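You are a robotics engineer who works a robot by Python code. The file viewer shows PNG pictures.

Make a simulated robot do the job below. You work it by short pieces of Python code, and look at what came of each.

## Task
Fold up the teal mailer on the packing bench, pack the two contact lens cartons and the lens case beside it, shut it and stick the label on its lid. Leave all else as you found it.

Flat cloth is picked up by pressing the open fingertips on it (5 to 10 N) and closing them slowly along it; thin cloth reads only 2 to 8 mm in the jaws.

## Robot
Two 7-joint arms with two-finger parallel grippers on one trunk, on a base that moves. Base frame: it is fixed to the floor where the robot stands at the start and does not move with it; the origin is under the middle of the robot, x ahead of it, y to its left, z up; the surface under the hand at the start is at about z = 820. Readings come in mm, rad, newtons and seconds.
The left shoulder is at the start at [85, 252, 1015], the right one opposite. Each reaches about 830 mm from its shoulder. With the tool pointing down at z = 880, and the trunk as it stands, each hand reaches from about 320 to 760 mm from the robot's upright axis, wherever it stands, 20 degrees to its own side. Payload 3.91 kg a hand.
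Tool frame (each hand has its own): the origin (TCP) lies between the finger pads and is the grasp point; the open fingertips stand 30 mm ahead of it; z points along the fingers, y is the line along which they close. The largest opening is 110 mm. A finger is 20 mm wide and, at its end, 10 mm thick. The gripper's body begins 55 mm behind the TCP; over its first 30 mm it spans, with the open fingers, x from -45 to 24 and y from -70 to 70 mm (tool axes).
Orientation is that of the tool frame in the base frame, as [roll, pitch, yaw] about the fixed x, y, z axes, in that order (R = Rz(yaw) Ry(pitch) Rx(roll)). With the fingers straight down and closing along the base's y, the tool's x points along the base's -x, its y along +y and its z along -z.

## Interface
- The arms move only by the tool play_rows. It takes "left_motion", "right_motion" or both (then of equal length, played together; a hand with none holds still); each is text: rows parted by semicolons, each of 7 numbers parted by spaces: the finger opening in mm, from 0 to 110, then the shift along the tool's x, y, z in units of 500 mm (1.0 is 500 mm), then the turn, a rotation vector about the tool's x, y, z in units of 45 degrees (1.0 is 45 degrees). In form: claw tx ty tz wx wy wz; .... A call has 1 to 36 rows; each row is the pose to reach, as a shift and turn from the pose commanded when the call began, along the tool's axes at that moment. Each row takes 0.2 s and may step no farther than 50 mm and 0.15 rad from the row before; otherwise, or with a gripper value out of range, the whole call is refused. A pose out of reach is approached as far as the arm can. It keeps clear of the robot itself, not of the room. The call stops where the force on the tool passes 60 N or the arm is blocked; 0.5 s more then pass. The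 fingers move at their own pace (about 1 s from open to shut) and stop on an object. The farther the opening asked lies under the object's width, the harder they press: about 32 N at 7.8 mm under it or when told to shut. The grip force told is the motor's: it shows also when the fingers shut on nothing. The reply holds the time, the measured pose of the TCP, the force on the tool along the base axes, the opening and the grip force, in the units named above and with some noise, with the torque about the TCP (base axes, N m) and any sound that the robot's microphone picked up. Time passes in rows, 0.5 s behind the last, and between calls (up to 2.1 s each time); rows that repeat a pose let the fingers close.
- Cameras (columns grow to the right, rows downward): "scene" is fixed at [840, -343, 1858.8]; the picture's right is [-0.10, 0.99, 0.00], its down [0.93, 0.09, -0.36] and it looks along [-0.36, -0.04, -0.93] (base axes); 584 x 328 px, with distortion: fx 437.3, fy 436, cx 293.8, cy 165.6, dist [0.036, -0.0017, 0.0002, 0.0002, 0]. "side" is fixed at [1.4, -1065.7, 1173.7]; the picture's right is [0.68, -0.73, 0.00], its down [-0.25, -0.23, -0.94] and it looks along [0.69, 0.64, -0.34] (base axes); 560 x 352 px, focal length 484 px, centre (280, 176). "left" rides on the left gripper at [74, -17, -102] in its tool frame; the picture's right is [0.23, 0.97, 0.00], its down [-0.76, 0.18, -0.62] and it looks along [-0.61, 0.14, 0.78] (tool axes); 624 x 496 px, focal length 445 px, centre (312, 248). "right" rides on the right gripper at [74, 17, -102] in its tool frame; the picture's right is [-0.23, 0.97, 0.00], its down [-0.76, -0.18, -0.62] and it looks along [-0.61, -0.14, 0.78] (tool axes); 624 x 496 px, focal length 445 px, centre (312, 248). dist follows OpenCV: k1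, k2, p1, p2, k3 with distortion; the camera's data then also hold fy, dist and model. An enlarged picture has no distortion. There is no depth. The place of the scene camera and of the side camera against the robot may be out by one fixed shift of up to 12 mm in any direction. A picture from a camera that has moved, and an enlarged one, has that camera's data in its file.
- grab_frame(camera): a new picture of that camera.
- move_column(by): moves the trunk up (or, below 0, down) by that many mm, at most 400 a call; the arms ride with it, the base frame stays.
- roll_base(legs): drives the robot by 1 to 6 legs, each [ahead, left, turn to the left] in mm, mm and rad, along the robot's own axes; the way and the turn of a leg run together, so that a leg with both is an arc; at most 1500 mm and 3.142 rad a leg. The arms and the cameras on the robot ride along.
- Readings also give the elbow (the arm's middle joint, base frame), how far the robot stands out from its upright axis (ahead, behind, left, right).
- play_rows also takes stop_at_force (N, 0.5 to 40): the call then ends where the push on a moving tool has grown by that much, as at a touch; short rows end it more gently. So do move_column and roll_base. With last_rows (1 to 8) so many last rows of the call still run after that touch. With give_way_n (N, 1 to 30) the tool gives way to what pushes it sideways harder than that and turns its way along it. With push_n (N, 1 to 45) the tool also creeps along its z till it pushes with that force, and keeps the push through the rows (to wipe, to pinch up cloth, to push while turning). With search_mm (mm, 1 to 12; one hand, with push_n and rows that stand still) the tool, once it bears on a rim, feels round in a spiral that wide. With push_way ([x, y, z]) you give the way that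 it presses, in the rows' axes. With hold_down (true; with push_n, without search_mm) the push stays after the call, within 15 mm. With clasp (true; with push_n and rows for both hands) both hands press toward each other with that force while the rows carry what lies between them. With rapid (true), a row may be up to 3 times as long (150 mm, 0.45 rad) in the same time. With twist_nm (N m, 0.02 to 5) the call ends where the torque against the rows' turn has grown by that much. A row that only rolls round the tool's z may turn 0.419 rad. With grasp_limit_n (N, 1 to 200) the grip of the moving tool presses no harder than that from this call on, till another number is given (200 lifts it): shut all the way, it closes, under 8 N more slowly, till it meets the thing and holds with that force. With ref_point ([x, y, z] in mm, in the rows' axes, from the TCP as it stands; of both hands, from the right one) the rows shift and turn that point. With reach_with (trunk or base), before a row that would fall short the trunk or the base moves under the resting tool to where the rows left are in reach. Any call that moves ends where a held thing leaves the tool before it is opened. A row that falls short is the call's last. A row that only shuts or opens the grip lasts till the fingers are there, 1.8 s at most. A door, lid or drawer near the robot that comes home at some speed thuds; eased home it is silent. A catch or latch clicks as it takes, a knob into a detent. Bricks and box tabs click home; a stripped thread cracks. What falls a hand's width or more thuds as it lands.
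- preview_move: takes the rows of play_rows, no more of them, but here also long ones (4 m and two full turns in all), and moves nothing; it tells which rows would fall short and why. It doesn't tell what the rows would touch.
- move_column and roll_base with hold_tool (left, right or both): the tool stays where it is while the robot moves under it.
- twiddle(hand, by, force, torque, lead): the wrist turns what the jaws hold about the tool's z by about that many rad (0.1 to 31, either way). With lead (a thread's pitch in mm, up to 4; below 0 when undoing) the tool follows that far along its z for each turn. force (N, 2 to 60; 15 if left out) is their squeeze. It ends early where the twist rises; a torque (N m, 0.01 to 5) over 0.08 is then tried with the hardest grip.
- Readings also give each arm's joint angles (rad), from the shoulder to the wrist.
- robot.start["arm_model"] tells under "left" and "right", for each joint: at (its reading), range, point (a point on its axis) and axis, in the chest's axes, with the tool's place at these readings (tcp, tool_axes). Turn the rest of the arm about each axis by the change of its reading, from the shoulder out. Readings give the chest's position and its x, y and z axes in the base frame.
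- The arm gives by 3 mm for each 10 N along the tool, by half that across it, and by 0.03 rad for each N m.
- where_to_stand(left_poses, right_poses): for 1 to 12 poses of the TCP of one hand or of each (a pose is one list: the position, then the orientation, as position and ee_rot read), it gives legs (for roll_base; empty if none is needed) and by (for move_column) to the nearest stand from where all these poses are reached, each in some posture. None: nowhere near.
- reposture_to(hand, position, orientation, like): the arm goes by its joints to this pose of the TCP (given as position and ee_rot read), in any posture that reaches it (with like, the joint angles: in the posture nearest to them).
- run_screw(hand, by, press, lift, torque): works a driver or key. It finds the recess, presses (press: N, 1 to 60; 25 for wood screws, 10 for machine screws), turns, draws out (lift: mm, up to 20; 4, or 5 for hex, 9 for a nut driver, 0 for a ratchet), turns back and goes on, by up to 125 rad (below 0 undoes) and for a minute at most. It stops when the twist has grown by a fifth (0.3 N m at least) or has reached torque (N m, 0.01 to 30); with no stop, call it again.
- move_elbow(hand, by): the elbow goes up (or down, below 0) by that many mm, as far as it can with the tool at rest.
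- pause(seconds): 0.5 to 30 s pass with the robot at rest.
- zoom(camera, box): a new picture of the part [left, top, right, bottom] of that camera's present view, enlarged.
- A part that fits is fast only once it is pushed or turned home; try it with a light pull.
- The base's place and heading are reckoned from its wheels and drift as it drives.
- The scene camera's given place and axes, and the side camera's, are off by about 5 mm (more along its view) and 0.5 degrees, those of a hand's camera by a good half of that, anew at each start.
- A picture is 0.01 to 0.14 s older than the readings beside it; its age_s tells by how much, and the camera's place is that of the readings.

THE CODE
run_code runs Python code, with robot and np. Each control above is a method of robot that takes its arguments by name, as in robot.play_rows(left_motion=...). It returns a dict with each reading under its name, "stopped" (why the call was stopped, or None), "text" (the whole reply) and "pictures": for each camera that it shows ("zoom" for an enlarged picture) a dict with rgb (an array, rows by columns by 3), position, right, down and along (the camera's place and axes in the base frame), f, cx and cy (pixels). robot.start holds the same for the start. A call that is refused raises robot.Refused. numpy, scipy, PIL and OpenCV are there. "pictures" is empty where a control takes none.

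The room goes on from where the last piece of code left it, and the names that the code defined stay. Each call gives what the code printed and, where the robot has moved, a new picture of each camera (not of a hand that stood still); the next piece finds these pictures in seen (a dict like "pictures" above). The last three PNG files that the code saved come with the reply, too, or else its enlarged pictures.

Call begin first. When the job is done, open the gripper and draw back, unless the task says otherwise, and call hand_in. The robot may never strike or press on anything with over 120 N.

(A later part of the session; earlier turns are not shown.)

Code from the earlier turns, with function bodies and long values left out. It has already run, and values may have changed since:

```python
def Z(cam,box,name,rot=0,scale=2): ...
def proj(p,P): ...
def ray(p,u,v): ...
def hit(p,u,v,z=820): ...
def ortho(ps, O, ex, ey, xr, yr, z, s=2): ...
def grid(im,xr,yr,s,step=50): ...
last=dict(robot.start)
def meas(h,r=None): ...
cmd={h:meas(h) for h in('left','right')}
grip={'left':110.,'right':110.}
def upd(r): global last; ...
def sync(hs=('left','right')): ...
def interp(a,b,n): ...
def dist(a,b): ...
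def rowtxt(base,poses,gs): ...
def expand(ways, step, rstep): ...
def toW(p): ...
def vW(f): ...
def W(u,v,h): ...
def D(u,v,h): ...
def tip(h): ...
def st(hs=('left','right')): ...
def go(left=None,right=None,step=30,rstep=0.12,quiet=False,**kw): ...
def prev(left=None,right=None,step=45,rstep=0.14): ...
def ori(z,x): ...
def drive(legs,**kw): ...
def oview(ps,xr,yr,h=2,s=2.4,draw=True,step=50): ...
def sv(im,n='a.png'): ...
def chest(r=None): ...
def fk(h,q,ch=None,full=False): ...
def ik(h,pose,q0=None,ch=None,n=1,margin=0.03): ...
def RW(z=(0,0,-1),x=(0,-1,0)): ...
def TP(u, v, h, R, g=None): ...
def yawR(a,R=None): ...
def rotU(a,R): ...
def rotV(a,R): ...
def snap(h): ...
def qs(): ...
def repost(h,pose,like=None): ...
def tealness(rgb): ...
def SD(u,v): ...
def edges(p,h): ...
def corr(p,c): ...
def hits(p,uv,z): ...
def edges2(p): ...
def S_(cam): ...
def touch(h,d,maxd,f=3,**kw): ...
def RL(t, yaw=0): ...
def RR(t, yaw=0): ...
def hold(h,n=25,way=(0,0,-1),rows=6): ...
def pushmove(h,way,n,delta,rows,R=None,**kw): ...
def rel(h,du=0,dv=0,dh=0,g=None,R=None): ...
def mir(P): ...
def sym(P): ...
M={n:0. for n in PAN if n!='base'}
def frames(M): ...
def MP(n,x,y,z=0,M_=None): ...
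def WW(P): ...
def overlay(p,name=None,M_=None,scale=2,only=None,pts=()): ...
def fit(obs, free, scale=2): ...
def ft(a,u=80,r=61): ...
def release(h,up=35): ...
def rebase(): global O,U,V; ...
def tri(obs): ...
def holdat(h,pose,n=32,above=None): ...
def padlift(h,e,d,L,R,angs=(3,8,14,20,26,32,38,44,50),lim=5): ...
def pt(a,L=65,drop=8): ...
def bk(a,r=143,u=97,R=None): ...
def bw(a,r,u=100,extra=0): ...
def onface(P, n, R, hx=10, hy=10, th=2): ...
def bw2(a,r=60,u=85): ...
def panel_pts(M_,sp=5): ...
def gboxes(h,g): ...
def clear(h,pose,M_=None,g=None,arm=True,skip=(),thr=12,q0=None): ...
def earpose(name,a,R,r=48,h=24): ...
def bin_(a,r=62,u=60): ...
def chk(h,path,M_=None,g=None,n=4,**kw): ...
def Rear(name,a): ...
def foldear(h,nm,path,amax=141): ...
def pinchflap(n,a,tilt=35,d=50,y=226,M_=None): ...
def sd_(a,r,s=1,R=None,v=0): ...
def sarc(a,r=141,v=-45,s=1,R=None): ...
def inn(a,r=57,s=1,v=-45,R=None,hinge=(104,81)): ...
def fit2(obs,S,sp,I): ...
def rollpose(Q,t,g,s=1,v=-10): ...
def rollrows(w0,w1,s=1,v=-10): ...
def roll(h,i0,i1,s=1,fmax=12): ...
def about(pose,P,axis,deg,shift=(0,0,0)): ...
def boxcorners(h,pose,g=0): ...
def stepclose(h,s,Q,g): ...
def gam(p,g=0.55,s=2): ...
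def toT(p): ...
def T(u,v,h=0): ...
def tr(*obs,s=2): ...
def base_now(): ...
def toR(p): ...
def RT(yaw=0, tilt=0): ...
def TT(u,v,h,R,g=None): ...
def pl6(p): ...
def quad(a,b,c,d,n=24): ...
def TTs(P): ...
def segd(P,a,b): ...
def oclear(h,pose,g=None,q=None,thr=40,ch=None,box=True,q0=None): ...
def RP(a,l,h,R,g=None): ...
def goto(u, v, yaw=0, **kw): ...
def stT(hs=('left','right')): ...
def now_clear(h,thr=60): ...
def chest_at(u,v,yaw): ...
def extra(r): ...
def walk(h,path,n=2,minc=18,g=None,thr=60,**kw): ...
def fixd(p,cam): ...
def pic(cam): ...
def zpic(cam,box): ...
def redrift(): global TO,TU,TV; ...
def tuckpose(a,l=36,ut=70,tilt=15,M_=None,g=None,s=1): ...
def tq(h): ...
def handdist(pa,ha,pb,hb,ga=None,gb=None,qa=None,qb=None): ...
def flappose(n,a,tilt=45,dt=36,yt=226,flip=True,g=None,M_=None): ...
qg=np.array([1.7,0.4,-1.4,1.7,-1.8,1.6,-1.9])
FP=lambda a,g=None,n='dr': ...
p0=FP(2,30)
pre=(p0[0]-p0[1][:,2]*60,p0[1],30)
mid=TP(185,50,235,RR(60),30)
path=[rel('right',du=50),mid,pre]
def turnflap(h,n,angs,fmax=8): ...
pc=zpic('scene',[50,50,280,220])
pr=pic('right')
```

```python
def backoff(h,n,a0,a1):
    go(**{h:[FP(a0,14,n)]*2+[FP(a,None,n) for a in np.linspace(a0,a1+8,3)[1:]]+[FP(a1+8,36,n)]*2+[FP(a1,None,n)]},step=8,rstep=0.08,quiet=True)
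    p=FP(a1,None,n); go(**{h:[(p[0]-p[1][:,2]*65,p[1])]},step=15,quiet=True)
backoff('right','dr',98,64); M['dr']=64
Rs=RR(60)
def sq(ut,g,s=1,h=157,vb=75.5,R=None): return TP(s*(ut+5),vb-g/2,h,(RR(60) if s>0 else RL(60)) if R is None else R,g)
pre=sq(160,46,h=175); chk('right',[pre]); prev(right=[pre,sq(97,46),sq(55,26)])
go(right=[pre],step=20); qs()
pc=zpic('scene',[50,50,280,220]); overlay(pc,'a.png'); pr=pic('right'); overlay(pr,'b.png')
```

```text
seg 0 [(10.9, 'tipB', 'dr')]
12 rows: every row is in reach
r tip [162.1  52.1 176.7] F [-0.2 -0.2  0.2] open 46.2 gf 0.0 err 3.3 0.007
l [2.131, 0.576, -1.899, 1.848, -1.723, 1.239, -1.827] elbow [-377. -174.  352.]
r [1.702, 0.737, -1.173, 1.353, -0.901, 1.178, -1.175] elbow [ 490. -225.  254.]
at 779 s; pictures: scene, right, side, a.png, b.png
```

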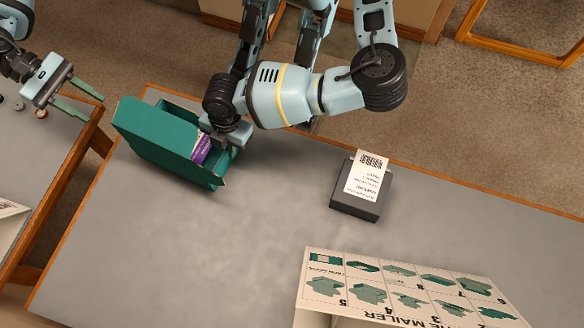

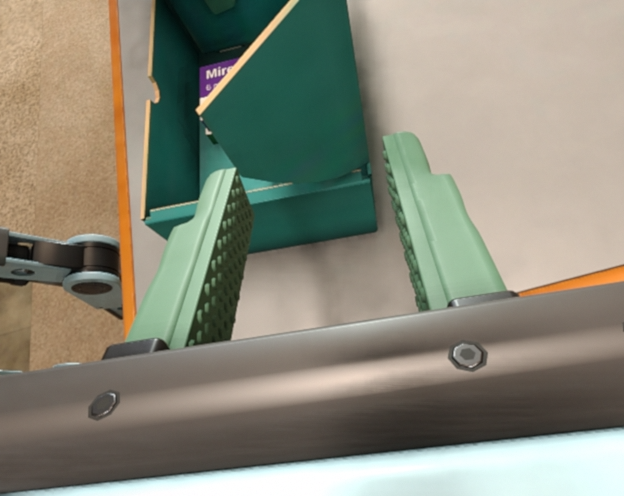

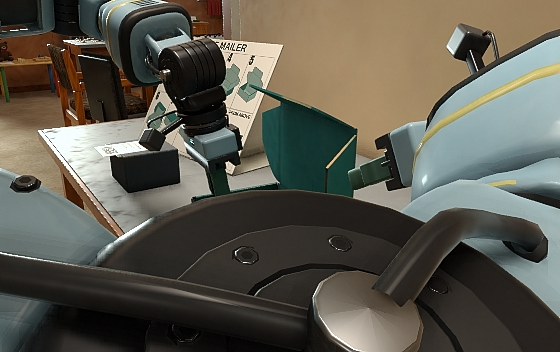

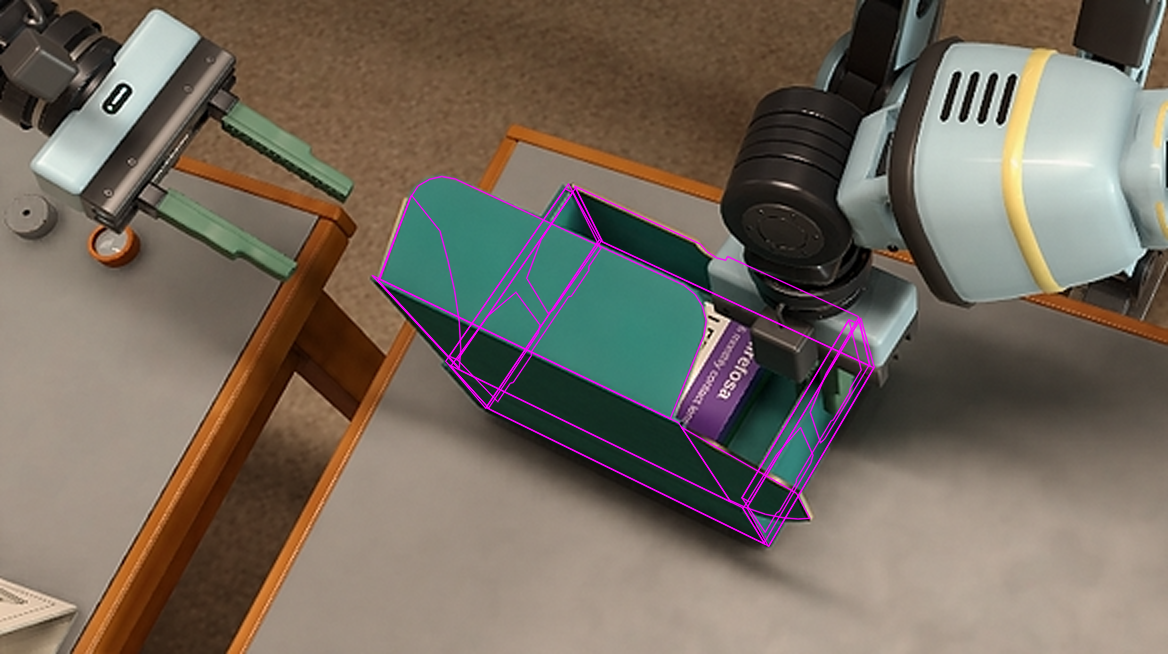

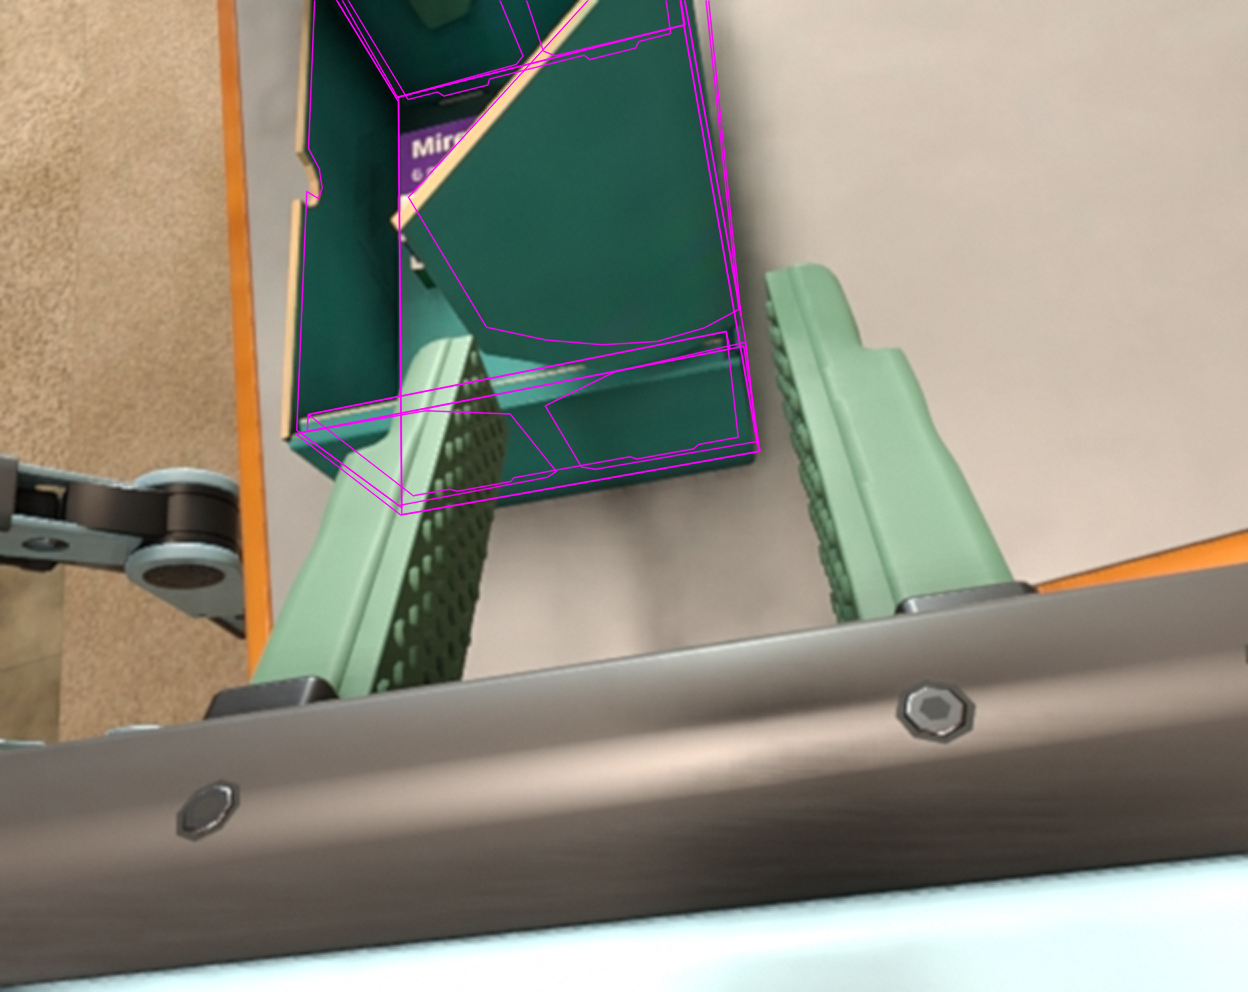

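```python
def squeeze(h,s,steps,vb=77):
    o='left' if h=='right' else 'right'
    for ut,g in steps:
        r=go(**{h:[sq(ut,g,s,vb=vb)]*2},step=6,quiet=True); print(ut,g,tip(h).round(1),vW(last[h+'_force']).round(1),last[h+'_opening'],last[h+'_finger_force'],'other',vW(last[o+'_force']).round(1))
        if r['stopped'] or np.linalg.norm(last[h+'_force'])>7: return False
    return True
ok=squeeze('right',1,[(140,47),(115,47),(97,47),(81,47),(70,42),(62,36)])
M['dr']=140
pr=pic('right'); overlay(pr,'a.png')
if ok: squeeze('right',1,[(70,42),(81,47),(100,47),(135,47)])
M['dr']=95
pr=pic('right'); overlay(pr,'b.png'); pl=pic('left'); overlay(pl,'c.png')
```

```text
140 47 [145.   53.2 157.8] [-1.1  0.5  0. ] 46.2 0.1 other [0.3 0.5 0.2]
115 47 [119.6  54.  157.3] [ 1.1  1.  -0.6] 46.2 0.0 other [-0.4 -0.   0. ]
97 47 [101.8  54.9 158.4] [1.5 0.7 0.7] 46.2 0.2 other [-2. -0.  0.]
81 47 [ 89.9  56.5 160.7] [13.4  1.6  4.7] 46.6 0.7 other [-11.1  -2.1   0.7]
at 784 s; pictures: scene, right, left, side, a.png, b.png, c.png
```

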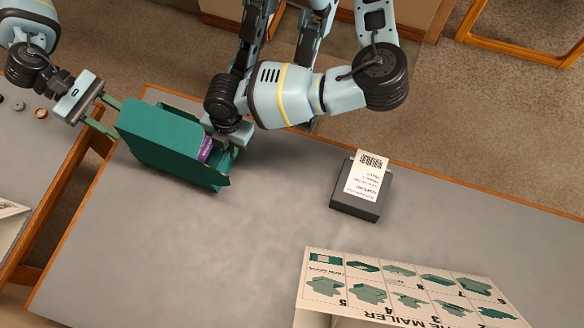

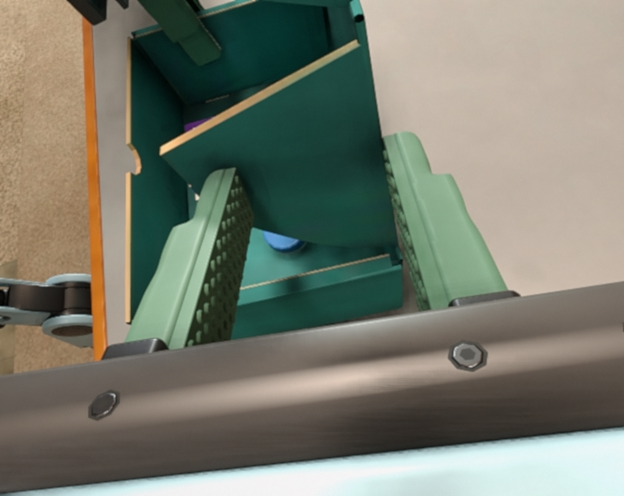

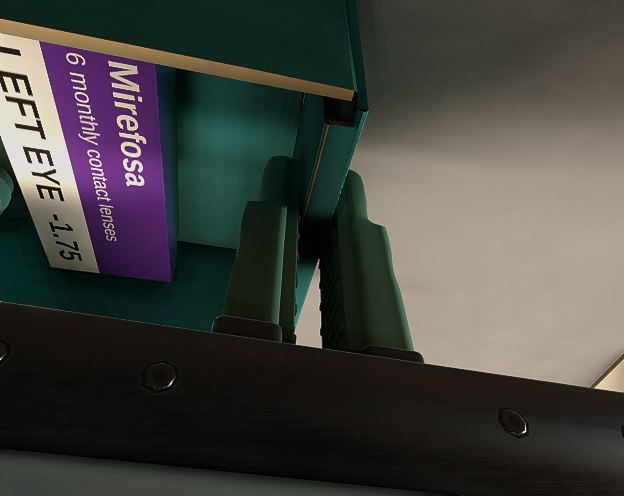

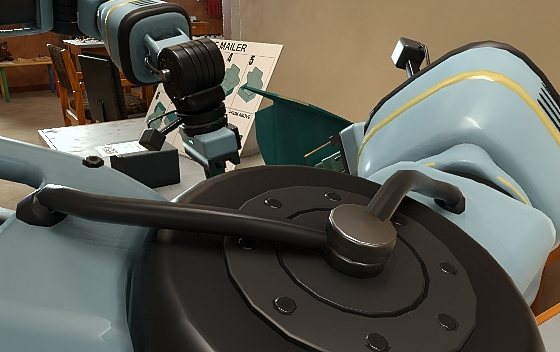

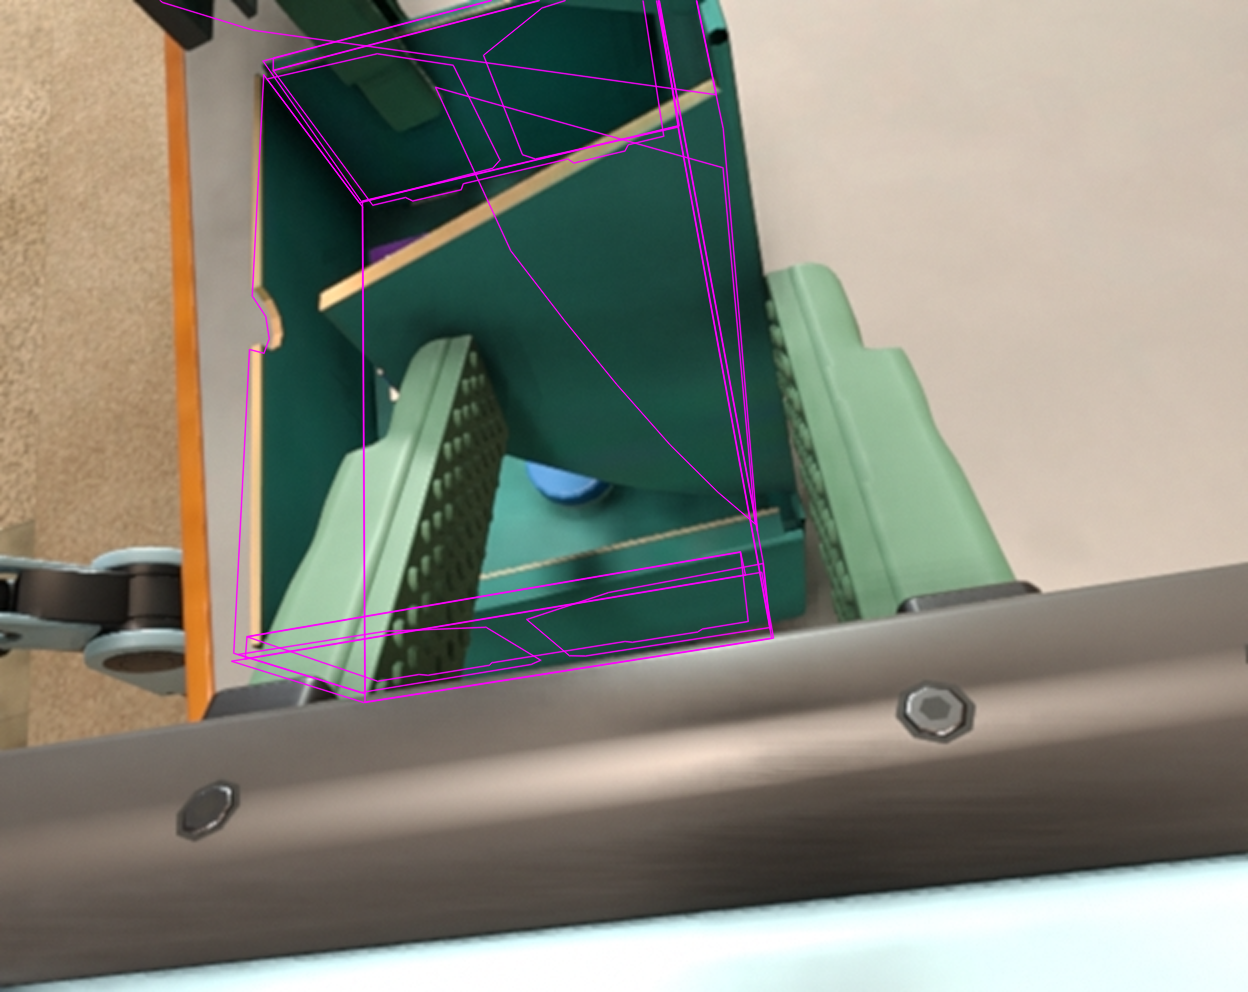

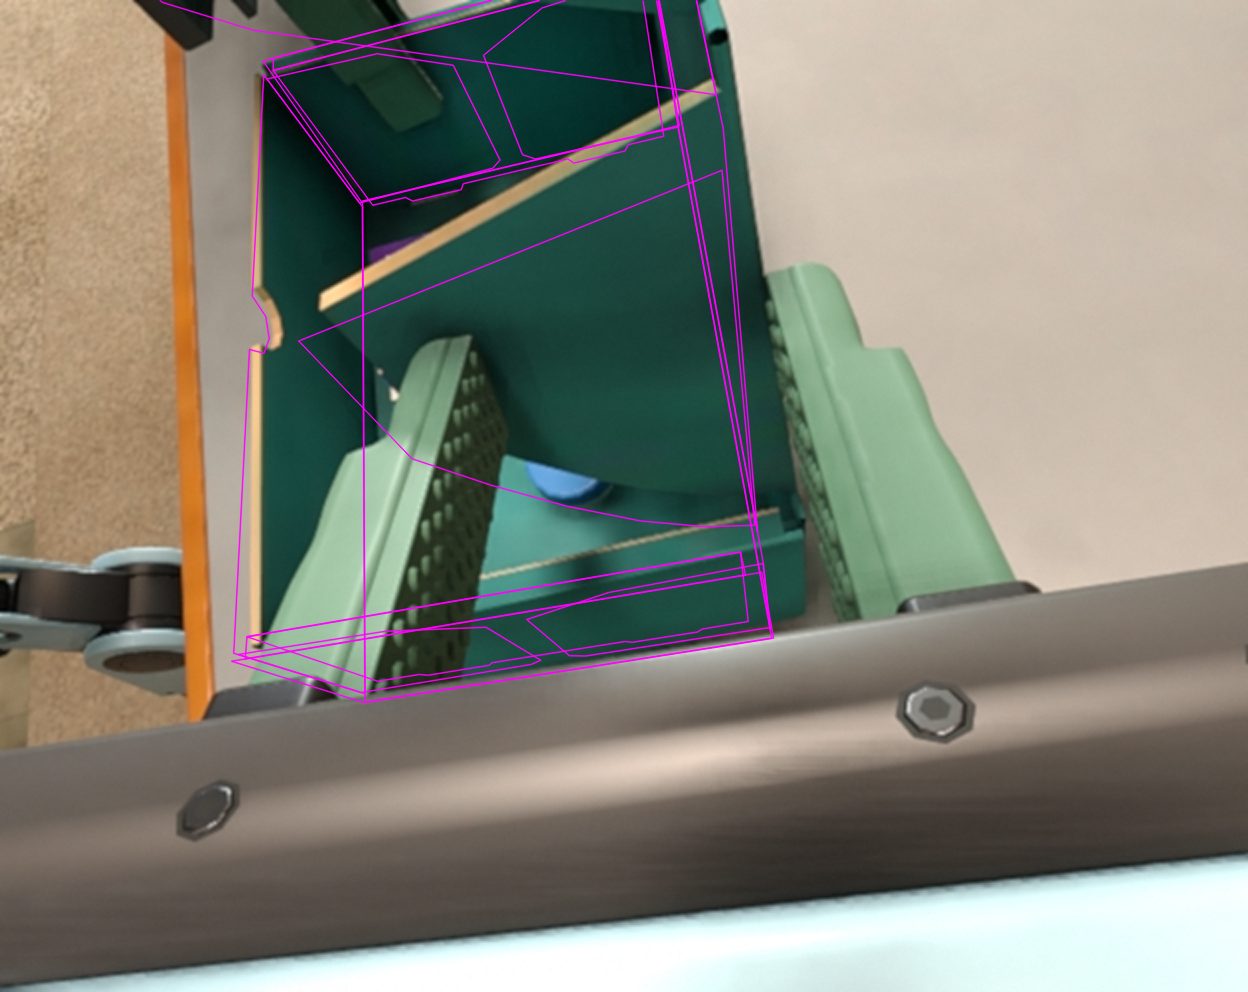

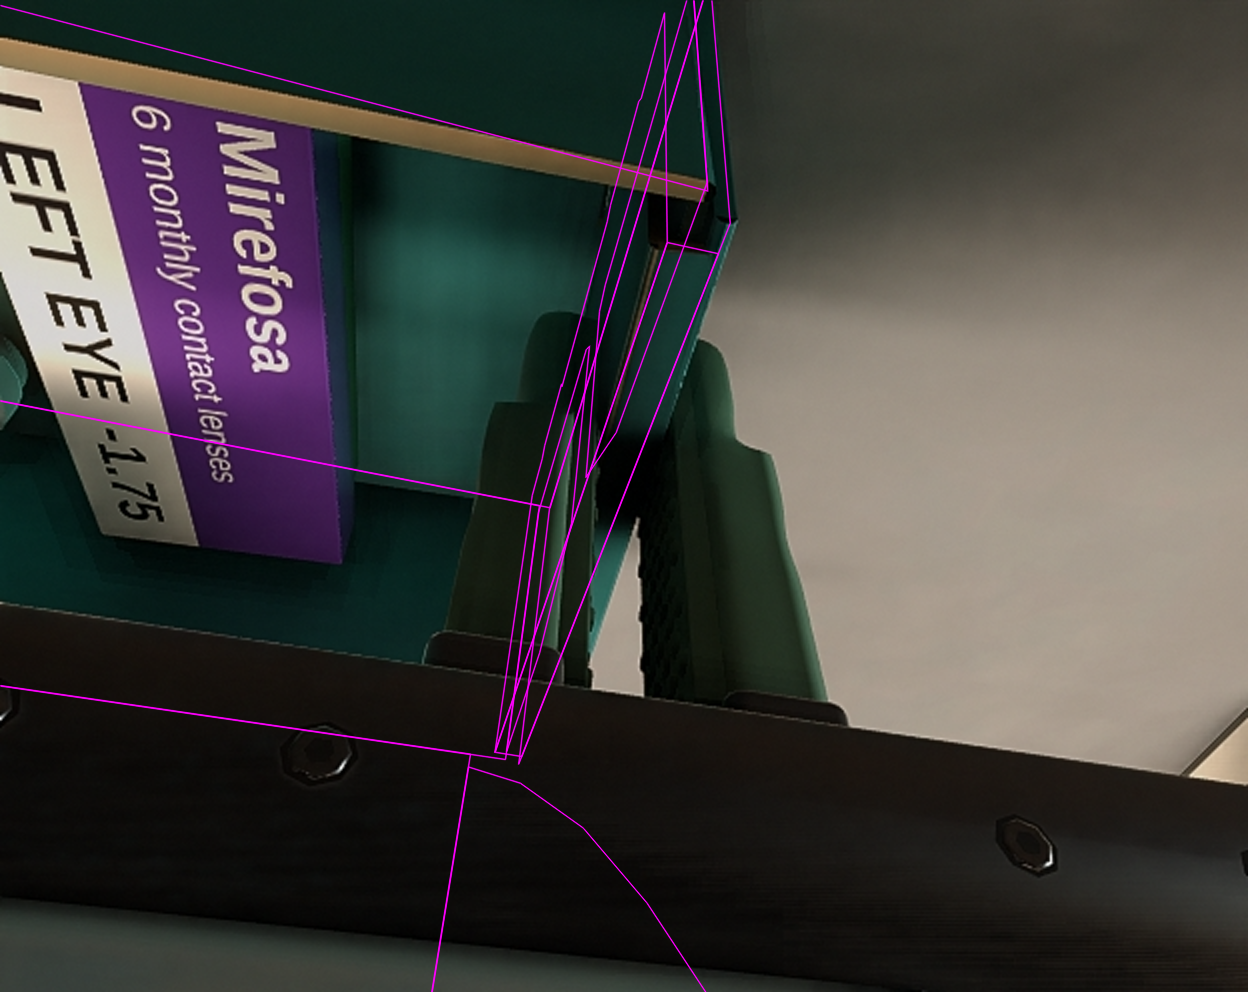

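```python
go(right=[sq(105,47,vb=77),sq(140,47,vb=77)],step=6); st(['left'])
M['dr']=66
pr=pic('right'); overlay(pr,'b.png'); pc=zpic('scene',[50,50,280,220]); overlay(pc,'a.png')
```

```text
r tip [143.2  53.4 159.6] F [0.2 1.  0.6] open 46.1 gf 0.0 err 3.1 0.007
l tip [-104.5  -22.1   49.8] F [ 0.2 -0.3  0. ] open 8.7 gf 31.4 err 0.5 0.006
at 787 s; pictures: scene, right, left, side, b.png, a.png
```

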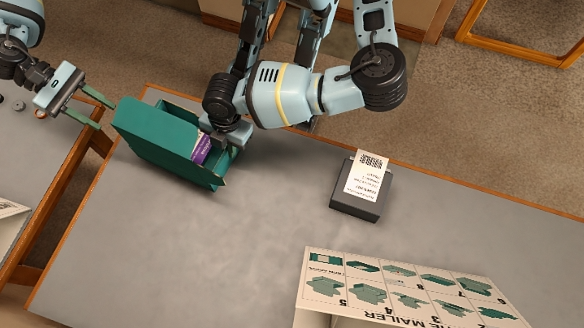

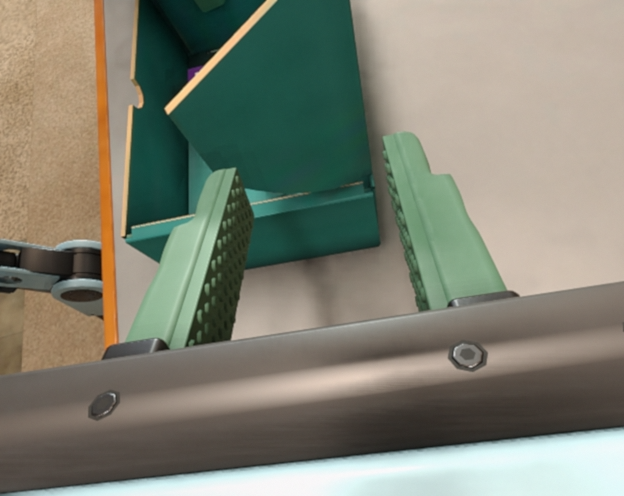

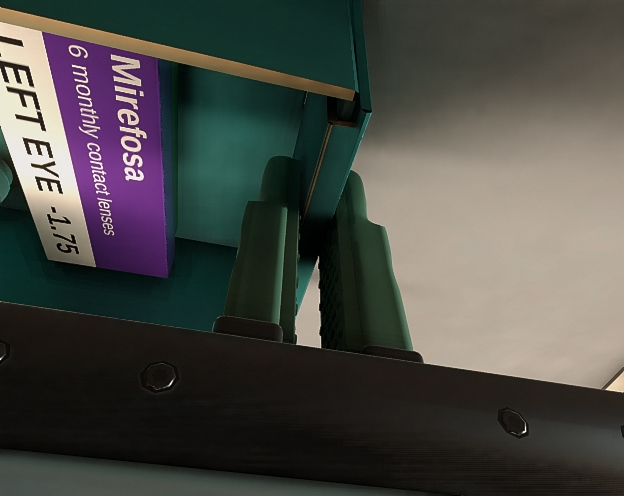

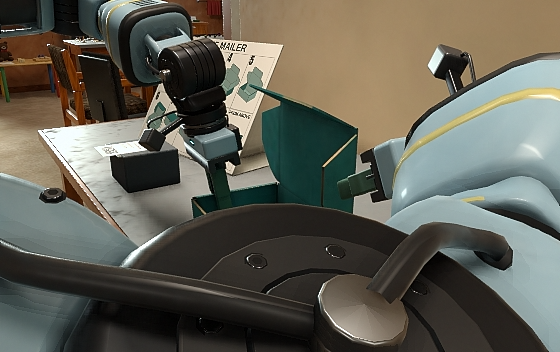

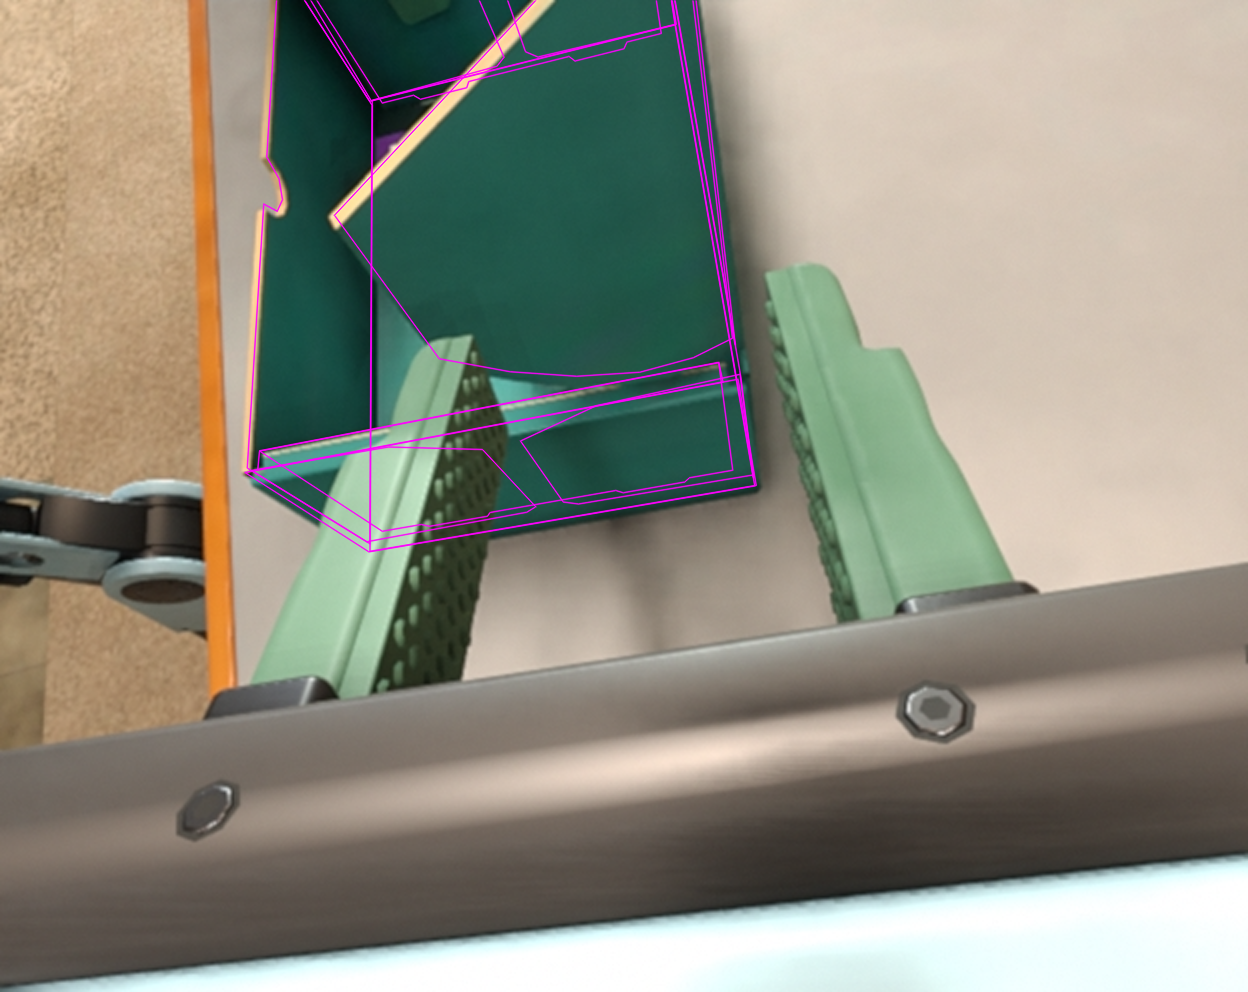

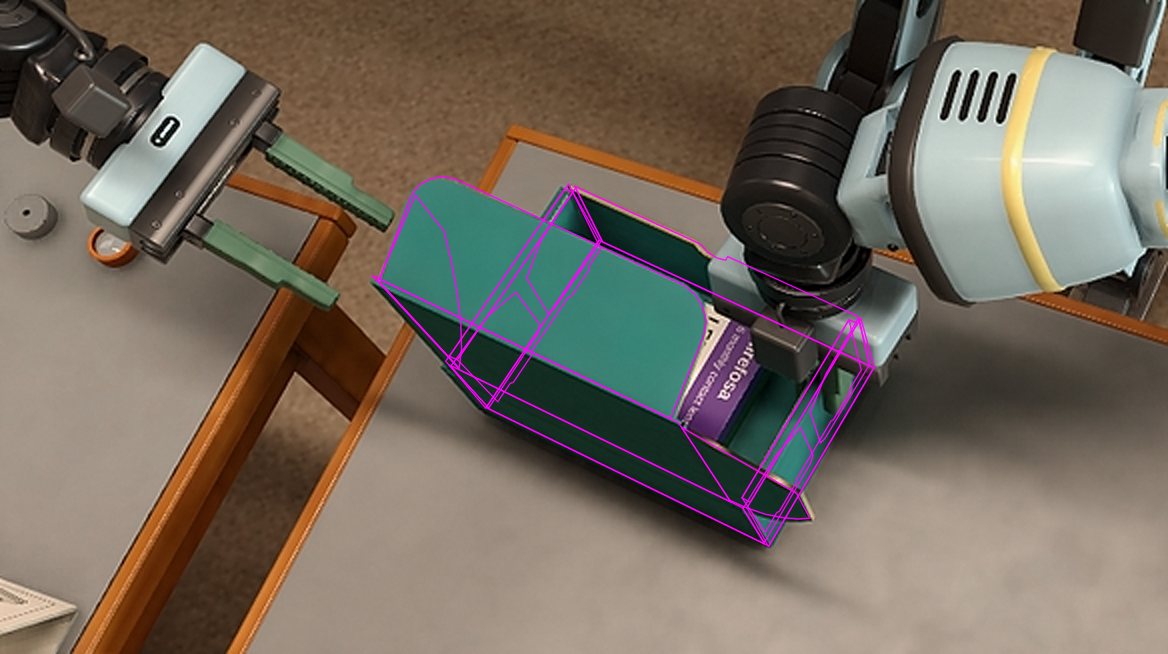

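```python
def squeeze(h,s,steps,fmax=6):
    o='left' if h=='right' else 'right'
    for ut,vf,vb in steps:
        r=go(**{h:[sq(ut,vb-vf,s,vb=vb)]*2},step=6,quiet=True); print(ut,vf,vb,tip(h).round(1),vW(last[h+'_force']).round(1),last[h+'_opening'],last[h+'_finger_force'],'other',vW(last[o+'_force']).round(1))
        if r['stopped'] or np.linalg.norm(last[h+'_force'])>fmax: return False
    return True
ok=squeeze('right',1,[(140,28,87),(115,28,87),(100,28,87),(92,28,87),(84,29,88),(72,33,82),(62,40,77)])
M['dr']=140
pr=pic('right'); overlay(pr,'a.png')
if ok: squeeze('right',1,[(72,33,82),(84,29,88),(100,28,87),(135,28,87)])
M['dr']=95
pr=pic('right'); overlay(pr,'b.png')
```

```text
140 28 87 [142.9  58.3 160.2] [ 0.  -0.1 -0.2] 59.2 0.2 other [-0.6 -0.2  0.1]
115 28 87 [118.9  58.1 158.3] [-0.5  0.8 -0.4] 59.2 0.1 other [-0.7 -0.2  0.9]
100 28 87 [103.2  58.2 158.1] [1.6 0.5 0. ] 59.2 0.3 other [-1.9  0.9  1. ]
92 28 87 [ 96.7  57.9 158.4] [ 1.2 -0.8  0.6] 59.2 0.0 other [0.  0.5 0.3]
84 29 88 [ 89.5  59.4 160.8] [ 1.4  0.  -0.4] 59.2 0.0 other [-1.3 -0.2 -0.3]
72 33 82 [ 77.1  56.7 158.4] [2.3 1.  1.2] 49.2 0.0 other [-0.9 -1.  -0.3]
62 40 77 [ 66.8  58.3 158.3] [2.7 0.2 1.2] 35.0 0.6 other [-2.7 -0.2  1.3]
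72 33 82 [ 75.4  57.8 157.4] [-0.  -0.5  0.1] 48.9 0.7 other [ 0.2  0.8 -0.3]
84 29 88 [ 89.   58.9 158. ] [0.4 0.4 0.5] 59.4 0.1 other [-0.7 -0.7 -0.4]
100 28 87 [104.2  56.5 158.1] [ 0.4 -0.4  0.1] 59.4 0.2 other [-1.3 -0.2 -0.3]
135 28 87 [140.1  57.8 159.8] [0.6 0.2 0.8] 59.4 0.0 other [ 0.6  0.  -0.3]
at 798 s; pictures: scene, right, side, a.png, b.png
```

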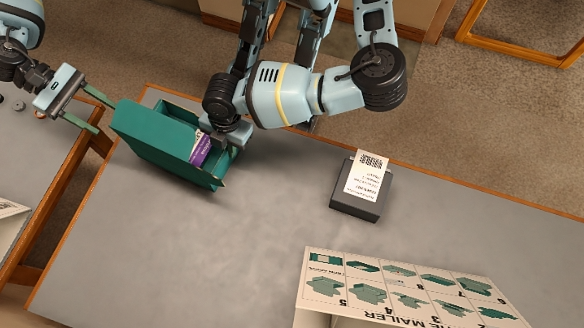

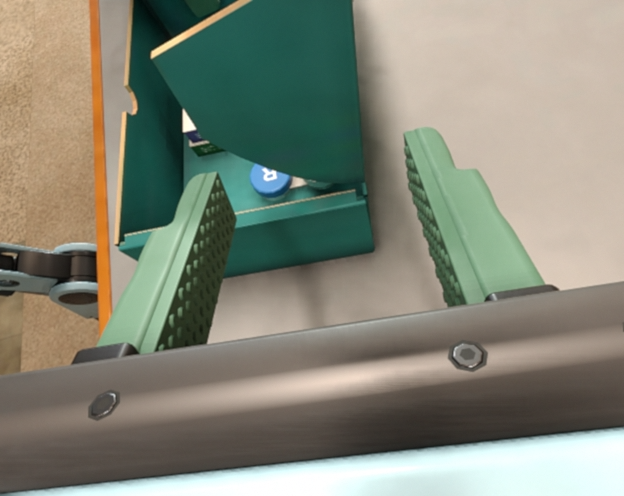

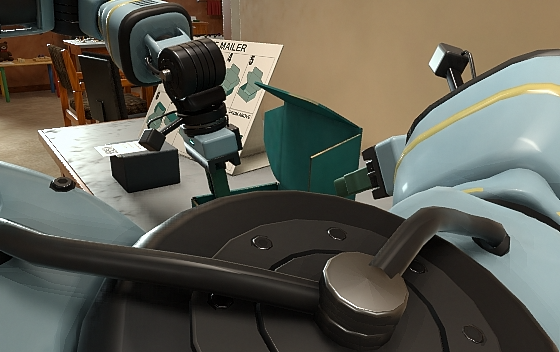

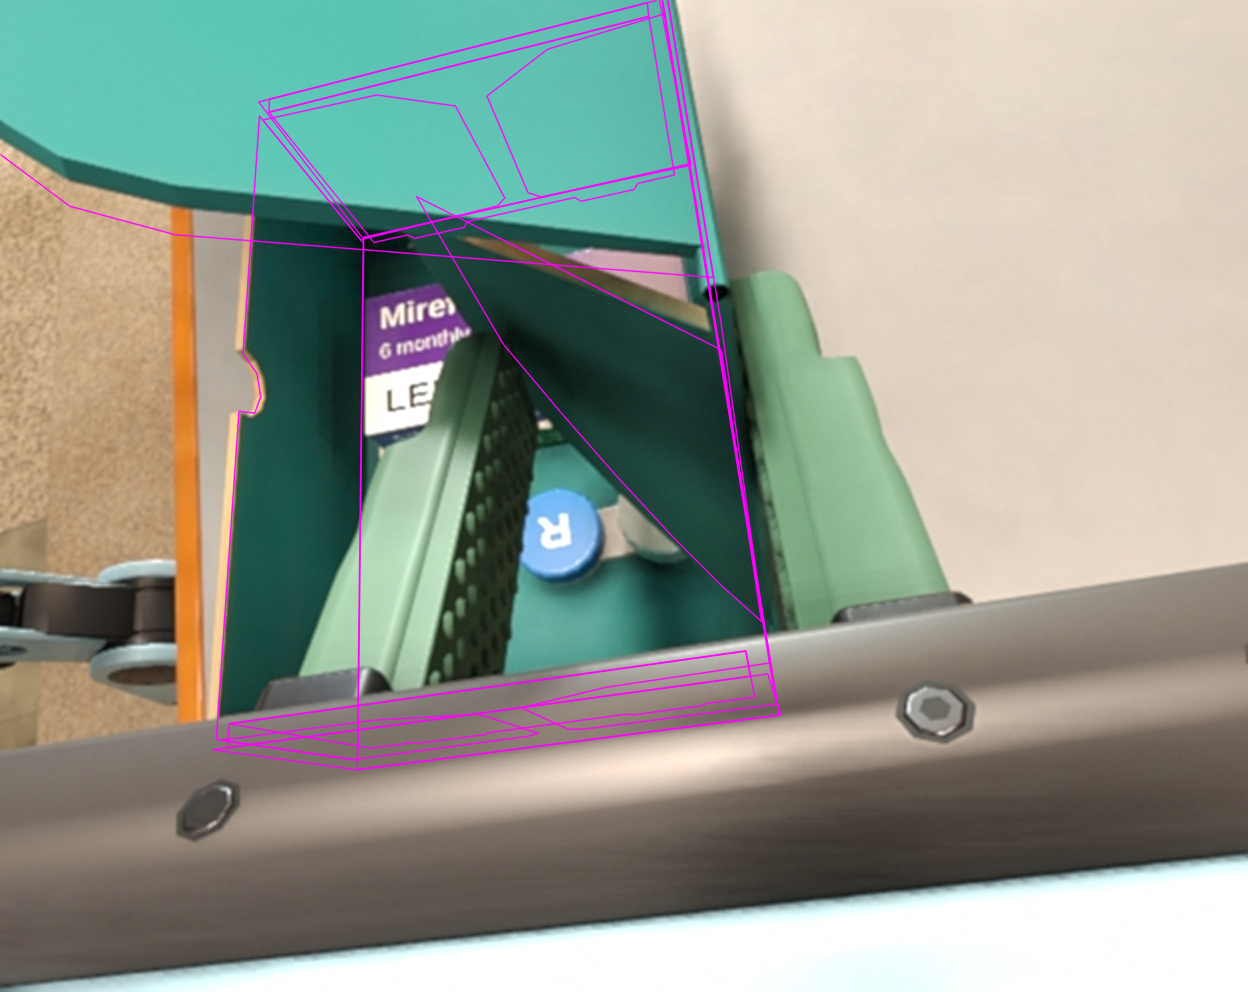

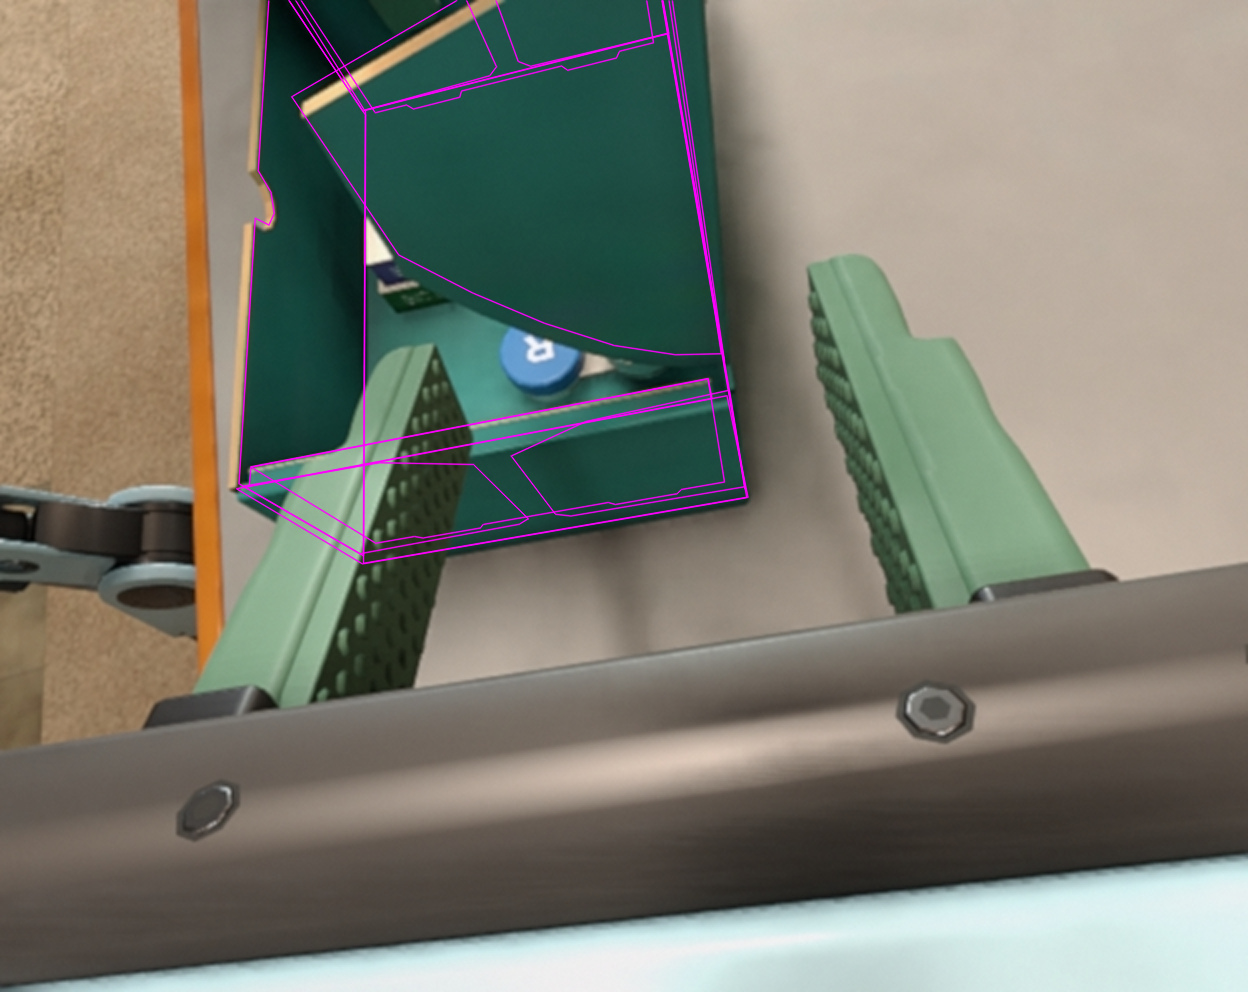

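```python
fit([(pr,'dr',164,251,303,107),(pr,'dr',164,206,401,260),(pr,'F',106,-143.5,236,489),(pr,'F',10,-143.5,250,225),(pr,'F',-10,-143.5,256,171)],['dr','lid','u','v'])
pc=zpic('scene',[50,50,280,220]); overlay(pc,'a.png')
ps=zpic('side',[200,60,400,200]); overlay(ps,'b.png')
```

```text
{'dr': 92.1, 'lid': -2.8, 'u': 1.6, 'v': -0.6} res 4.9
at 798 s; pictures: a.png, b.png
```

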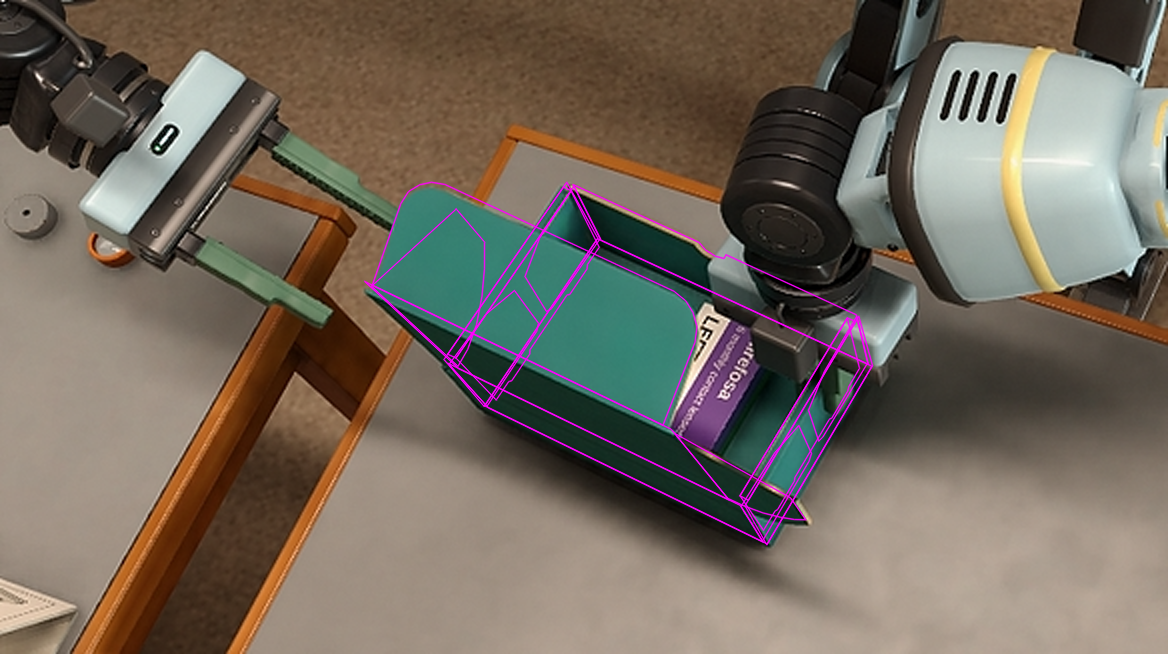

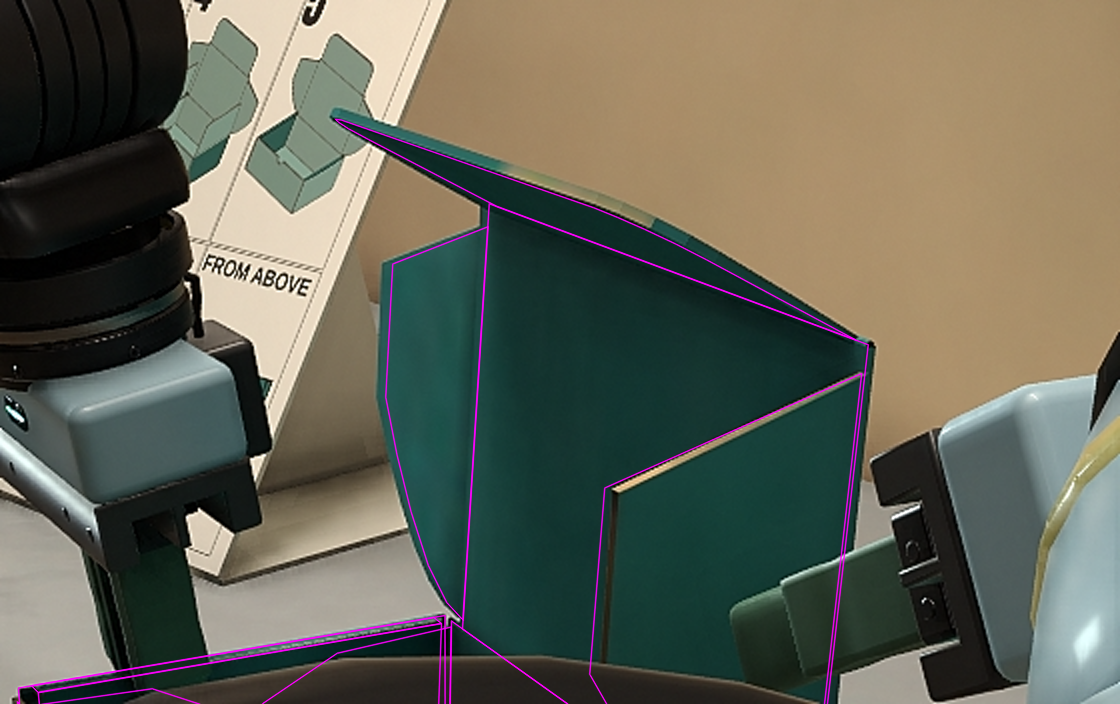

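```python
M.update(u=0.,v=0.)
ok=squeeze('right',1,[(105,28,90),(84,29,90),(72,33,83),(62,40,78),(57,45,78)])
if ok: squeeze('right',1,[(62,40,78),(72,33,83),(84,29,90),(135,28,87)])
M['dr']=97
pr=pic('right'); overlay(pr,'b.png')
```

```text
105 28 90 [107.6  58.4 158.2] [ 0.5  0.7 -0.8] 62.0 0.1 other [-0.1 -0.3  0.2]
84 29 90 [ 86.5  59.4 158.3] [0.6 0.5 0.1] 61.1 0.3 other [-0.3  0.1  0.2]
72 33 83 [ 75.1  58.6 158.3] [ 0.6 -0.2  0.8] 50.0 0.4 other [-0.7  0.7  0.5]
62 40 78 [ 65.   58.7 158.5] [ 0.9  0.4 -1.5] 36.1 1.0 other [-2.6 -0.4 -0.5]
57 45 78 [ 62.2  60.4 158.8] [ 5.2 -0.7  2.3] 33.5 2.8 other [-3.7  1.2  0.9]
62 40 78 [ 66.2  59.5 157. ] [ 1.7 -0.1 -0.5] 38.1 1.0 other [-0.2  0.3 -0.6]
72 33 83 [ 75.4  57.6 157.5] [ 1.5 -0.7 -0.6] 49.8 0.1 other [-0.5 -0.3 -0.6]
84 29 90 [ 88.2  58.5 158.3] [ 1.  -0.2 -0.1] 60.9 0.0 other [-0.2  0.3  0.4]
135 28 87 [138.9  57.3 159.1] [ 0.3  0.  -0.1] 59.0 0.1 other [-0.2  0.6  0.1]
at 807 s; pictures: scene, side, b.png
```

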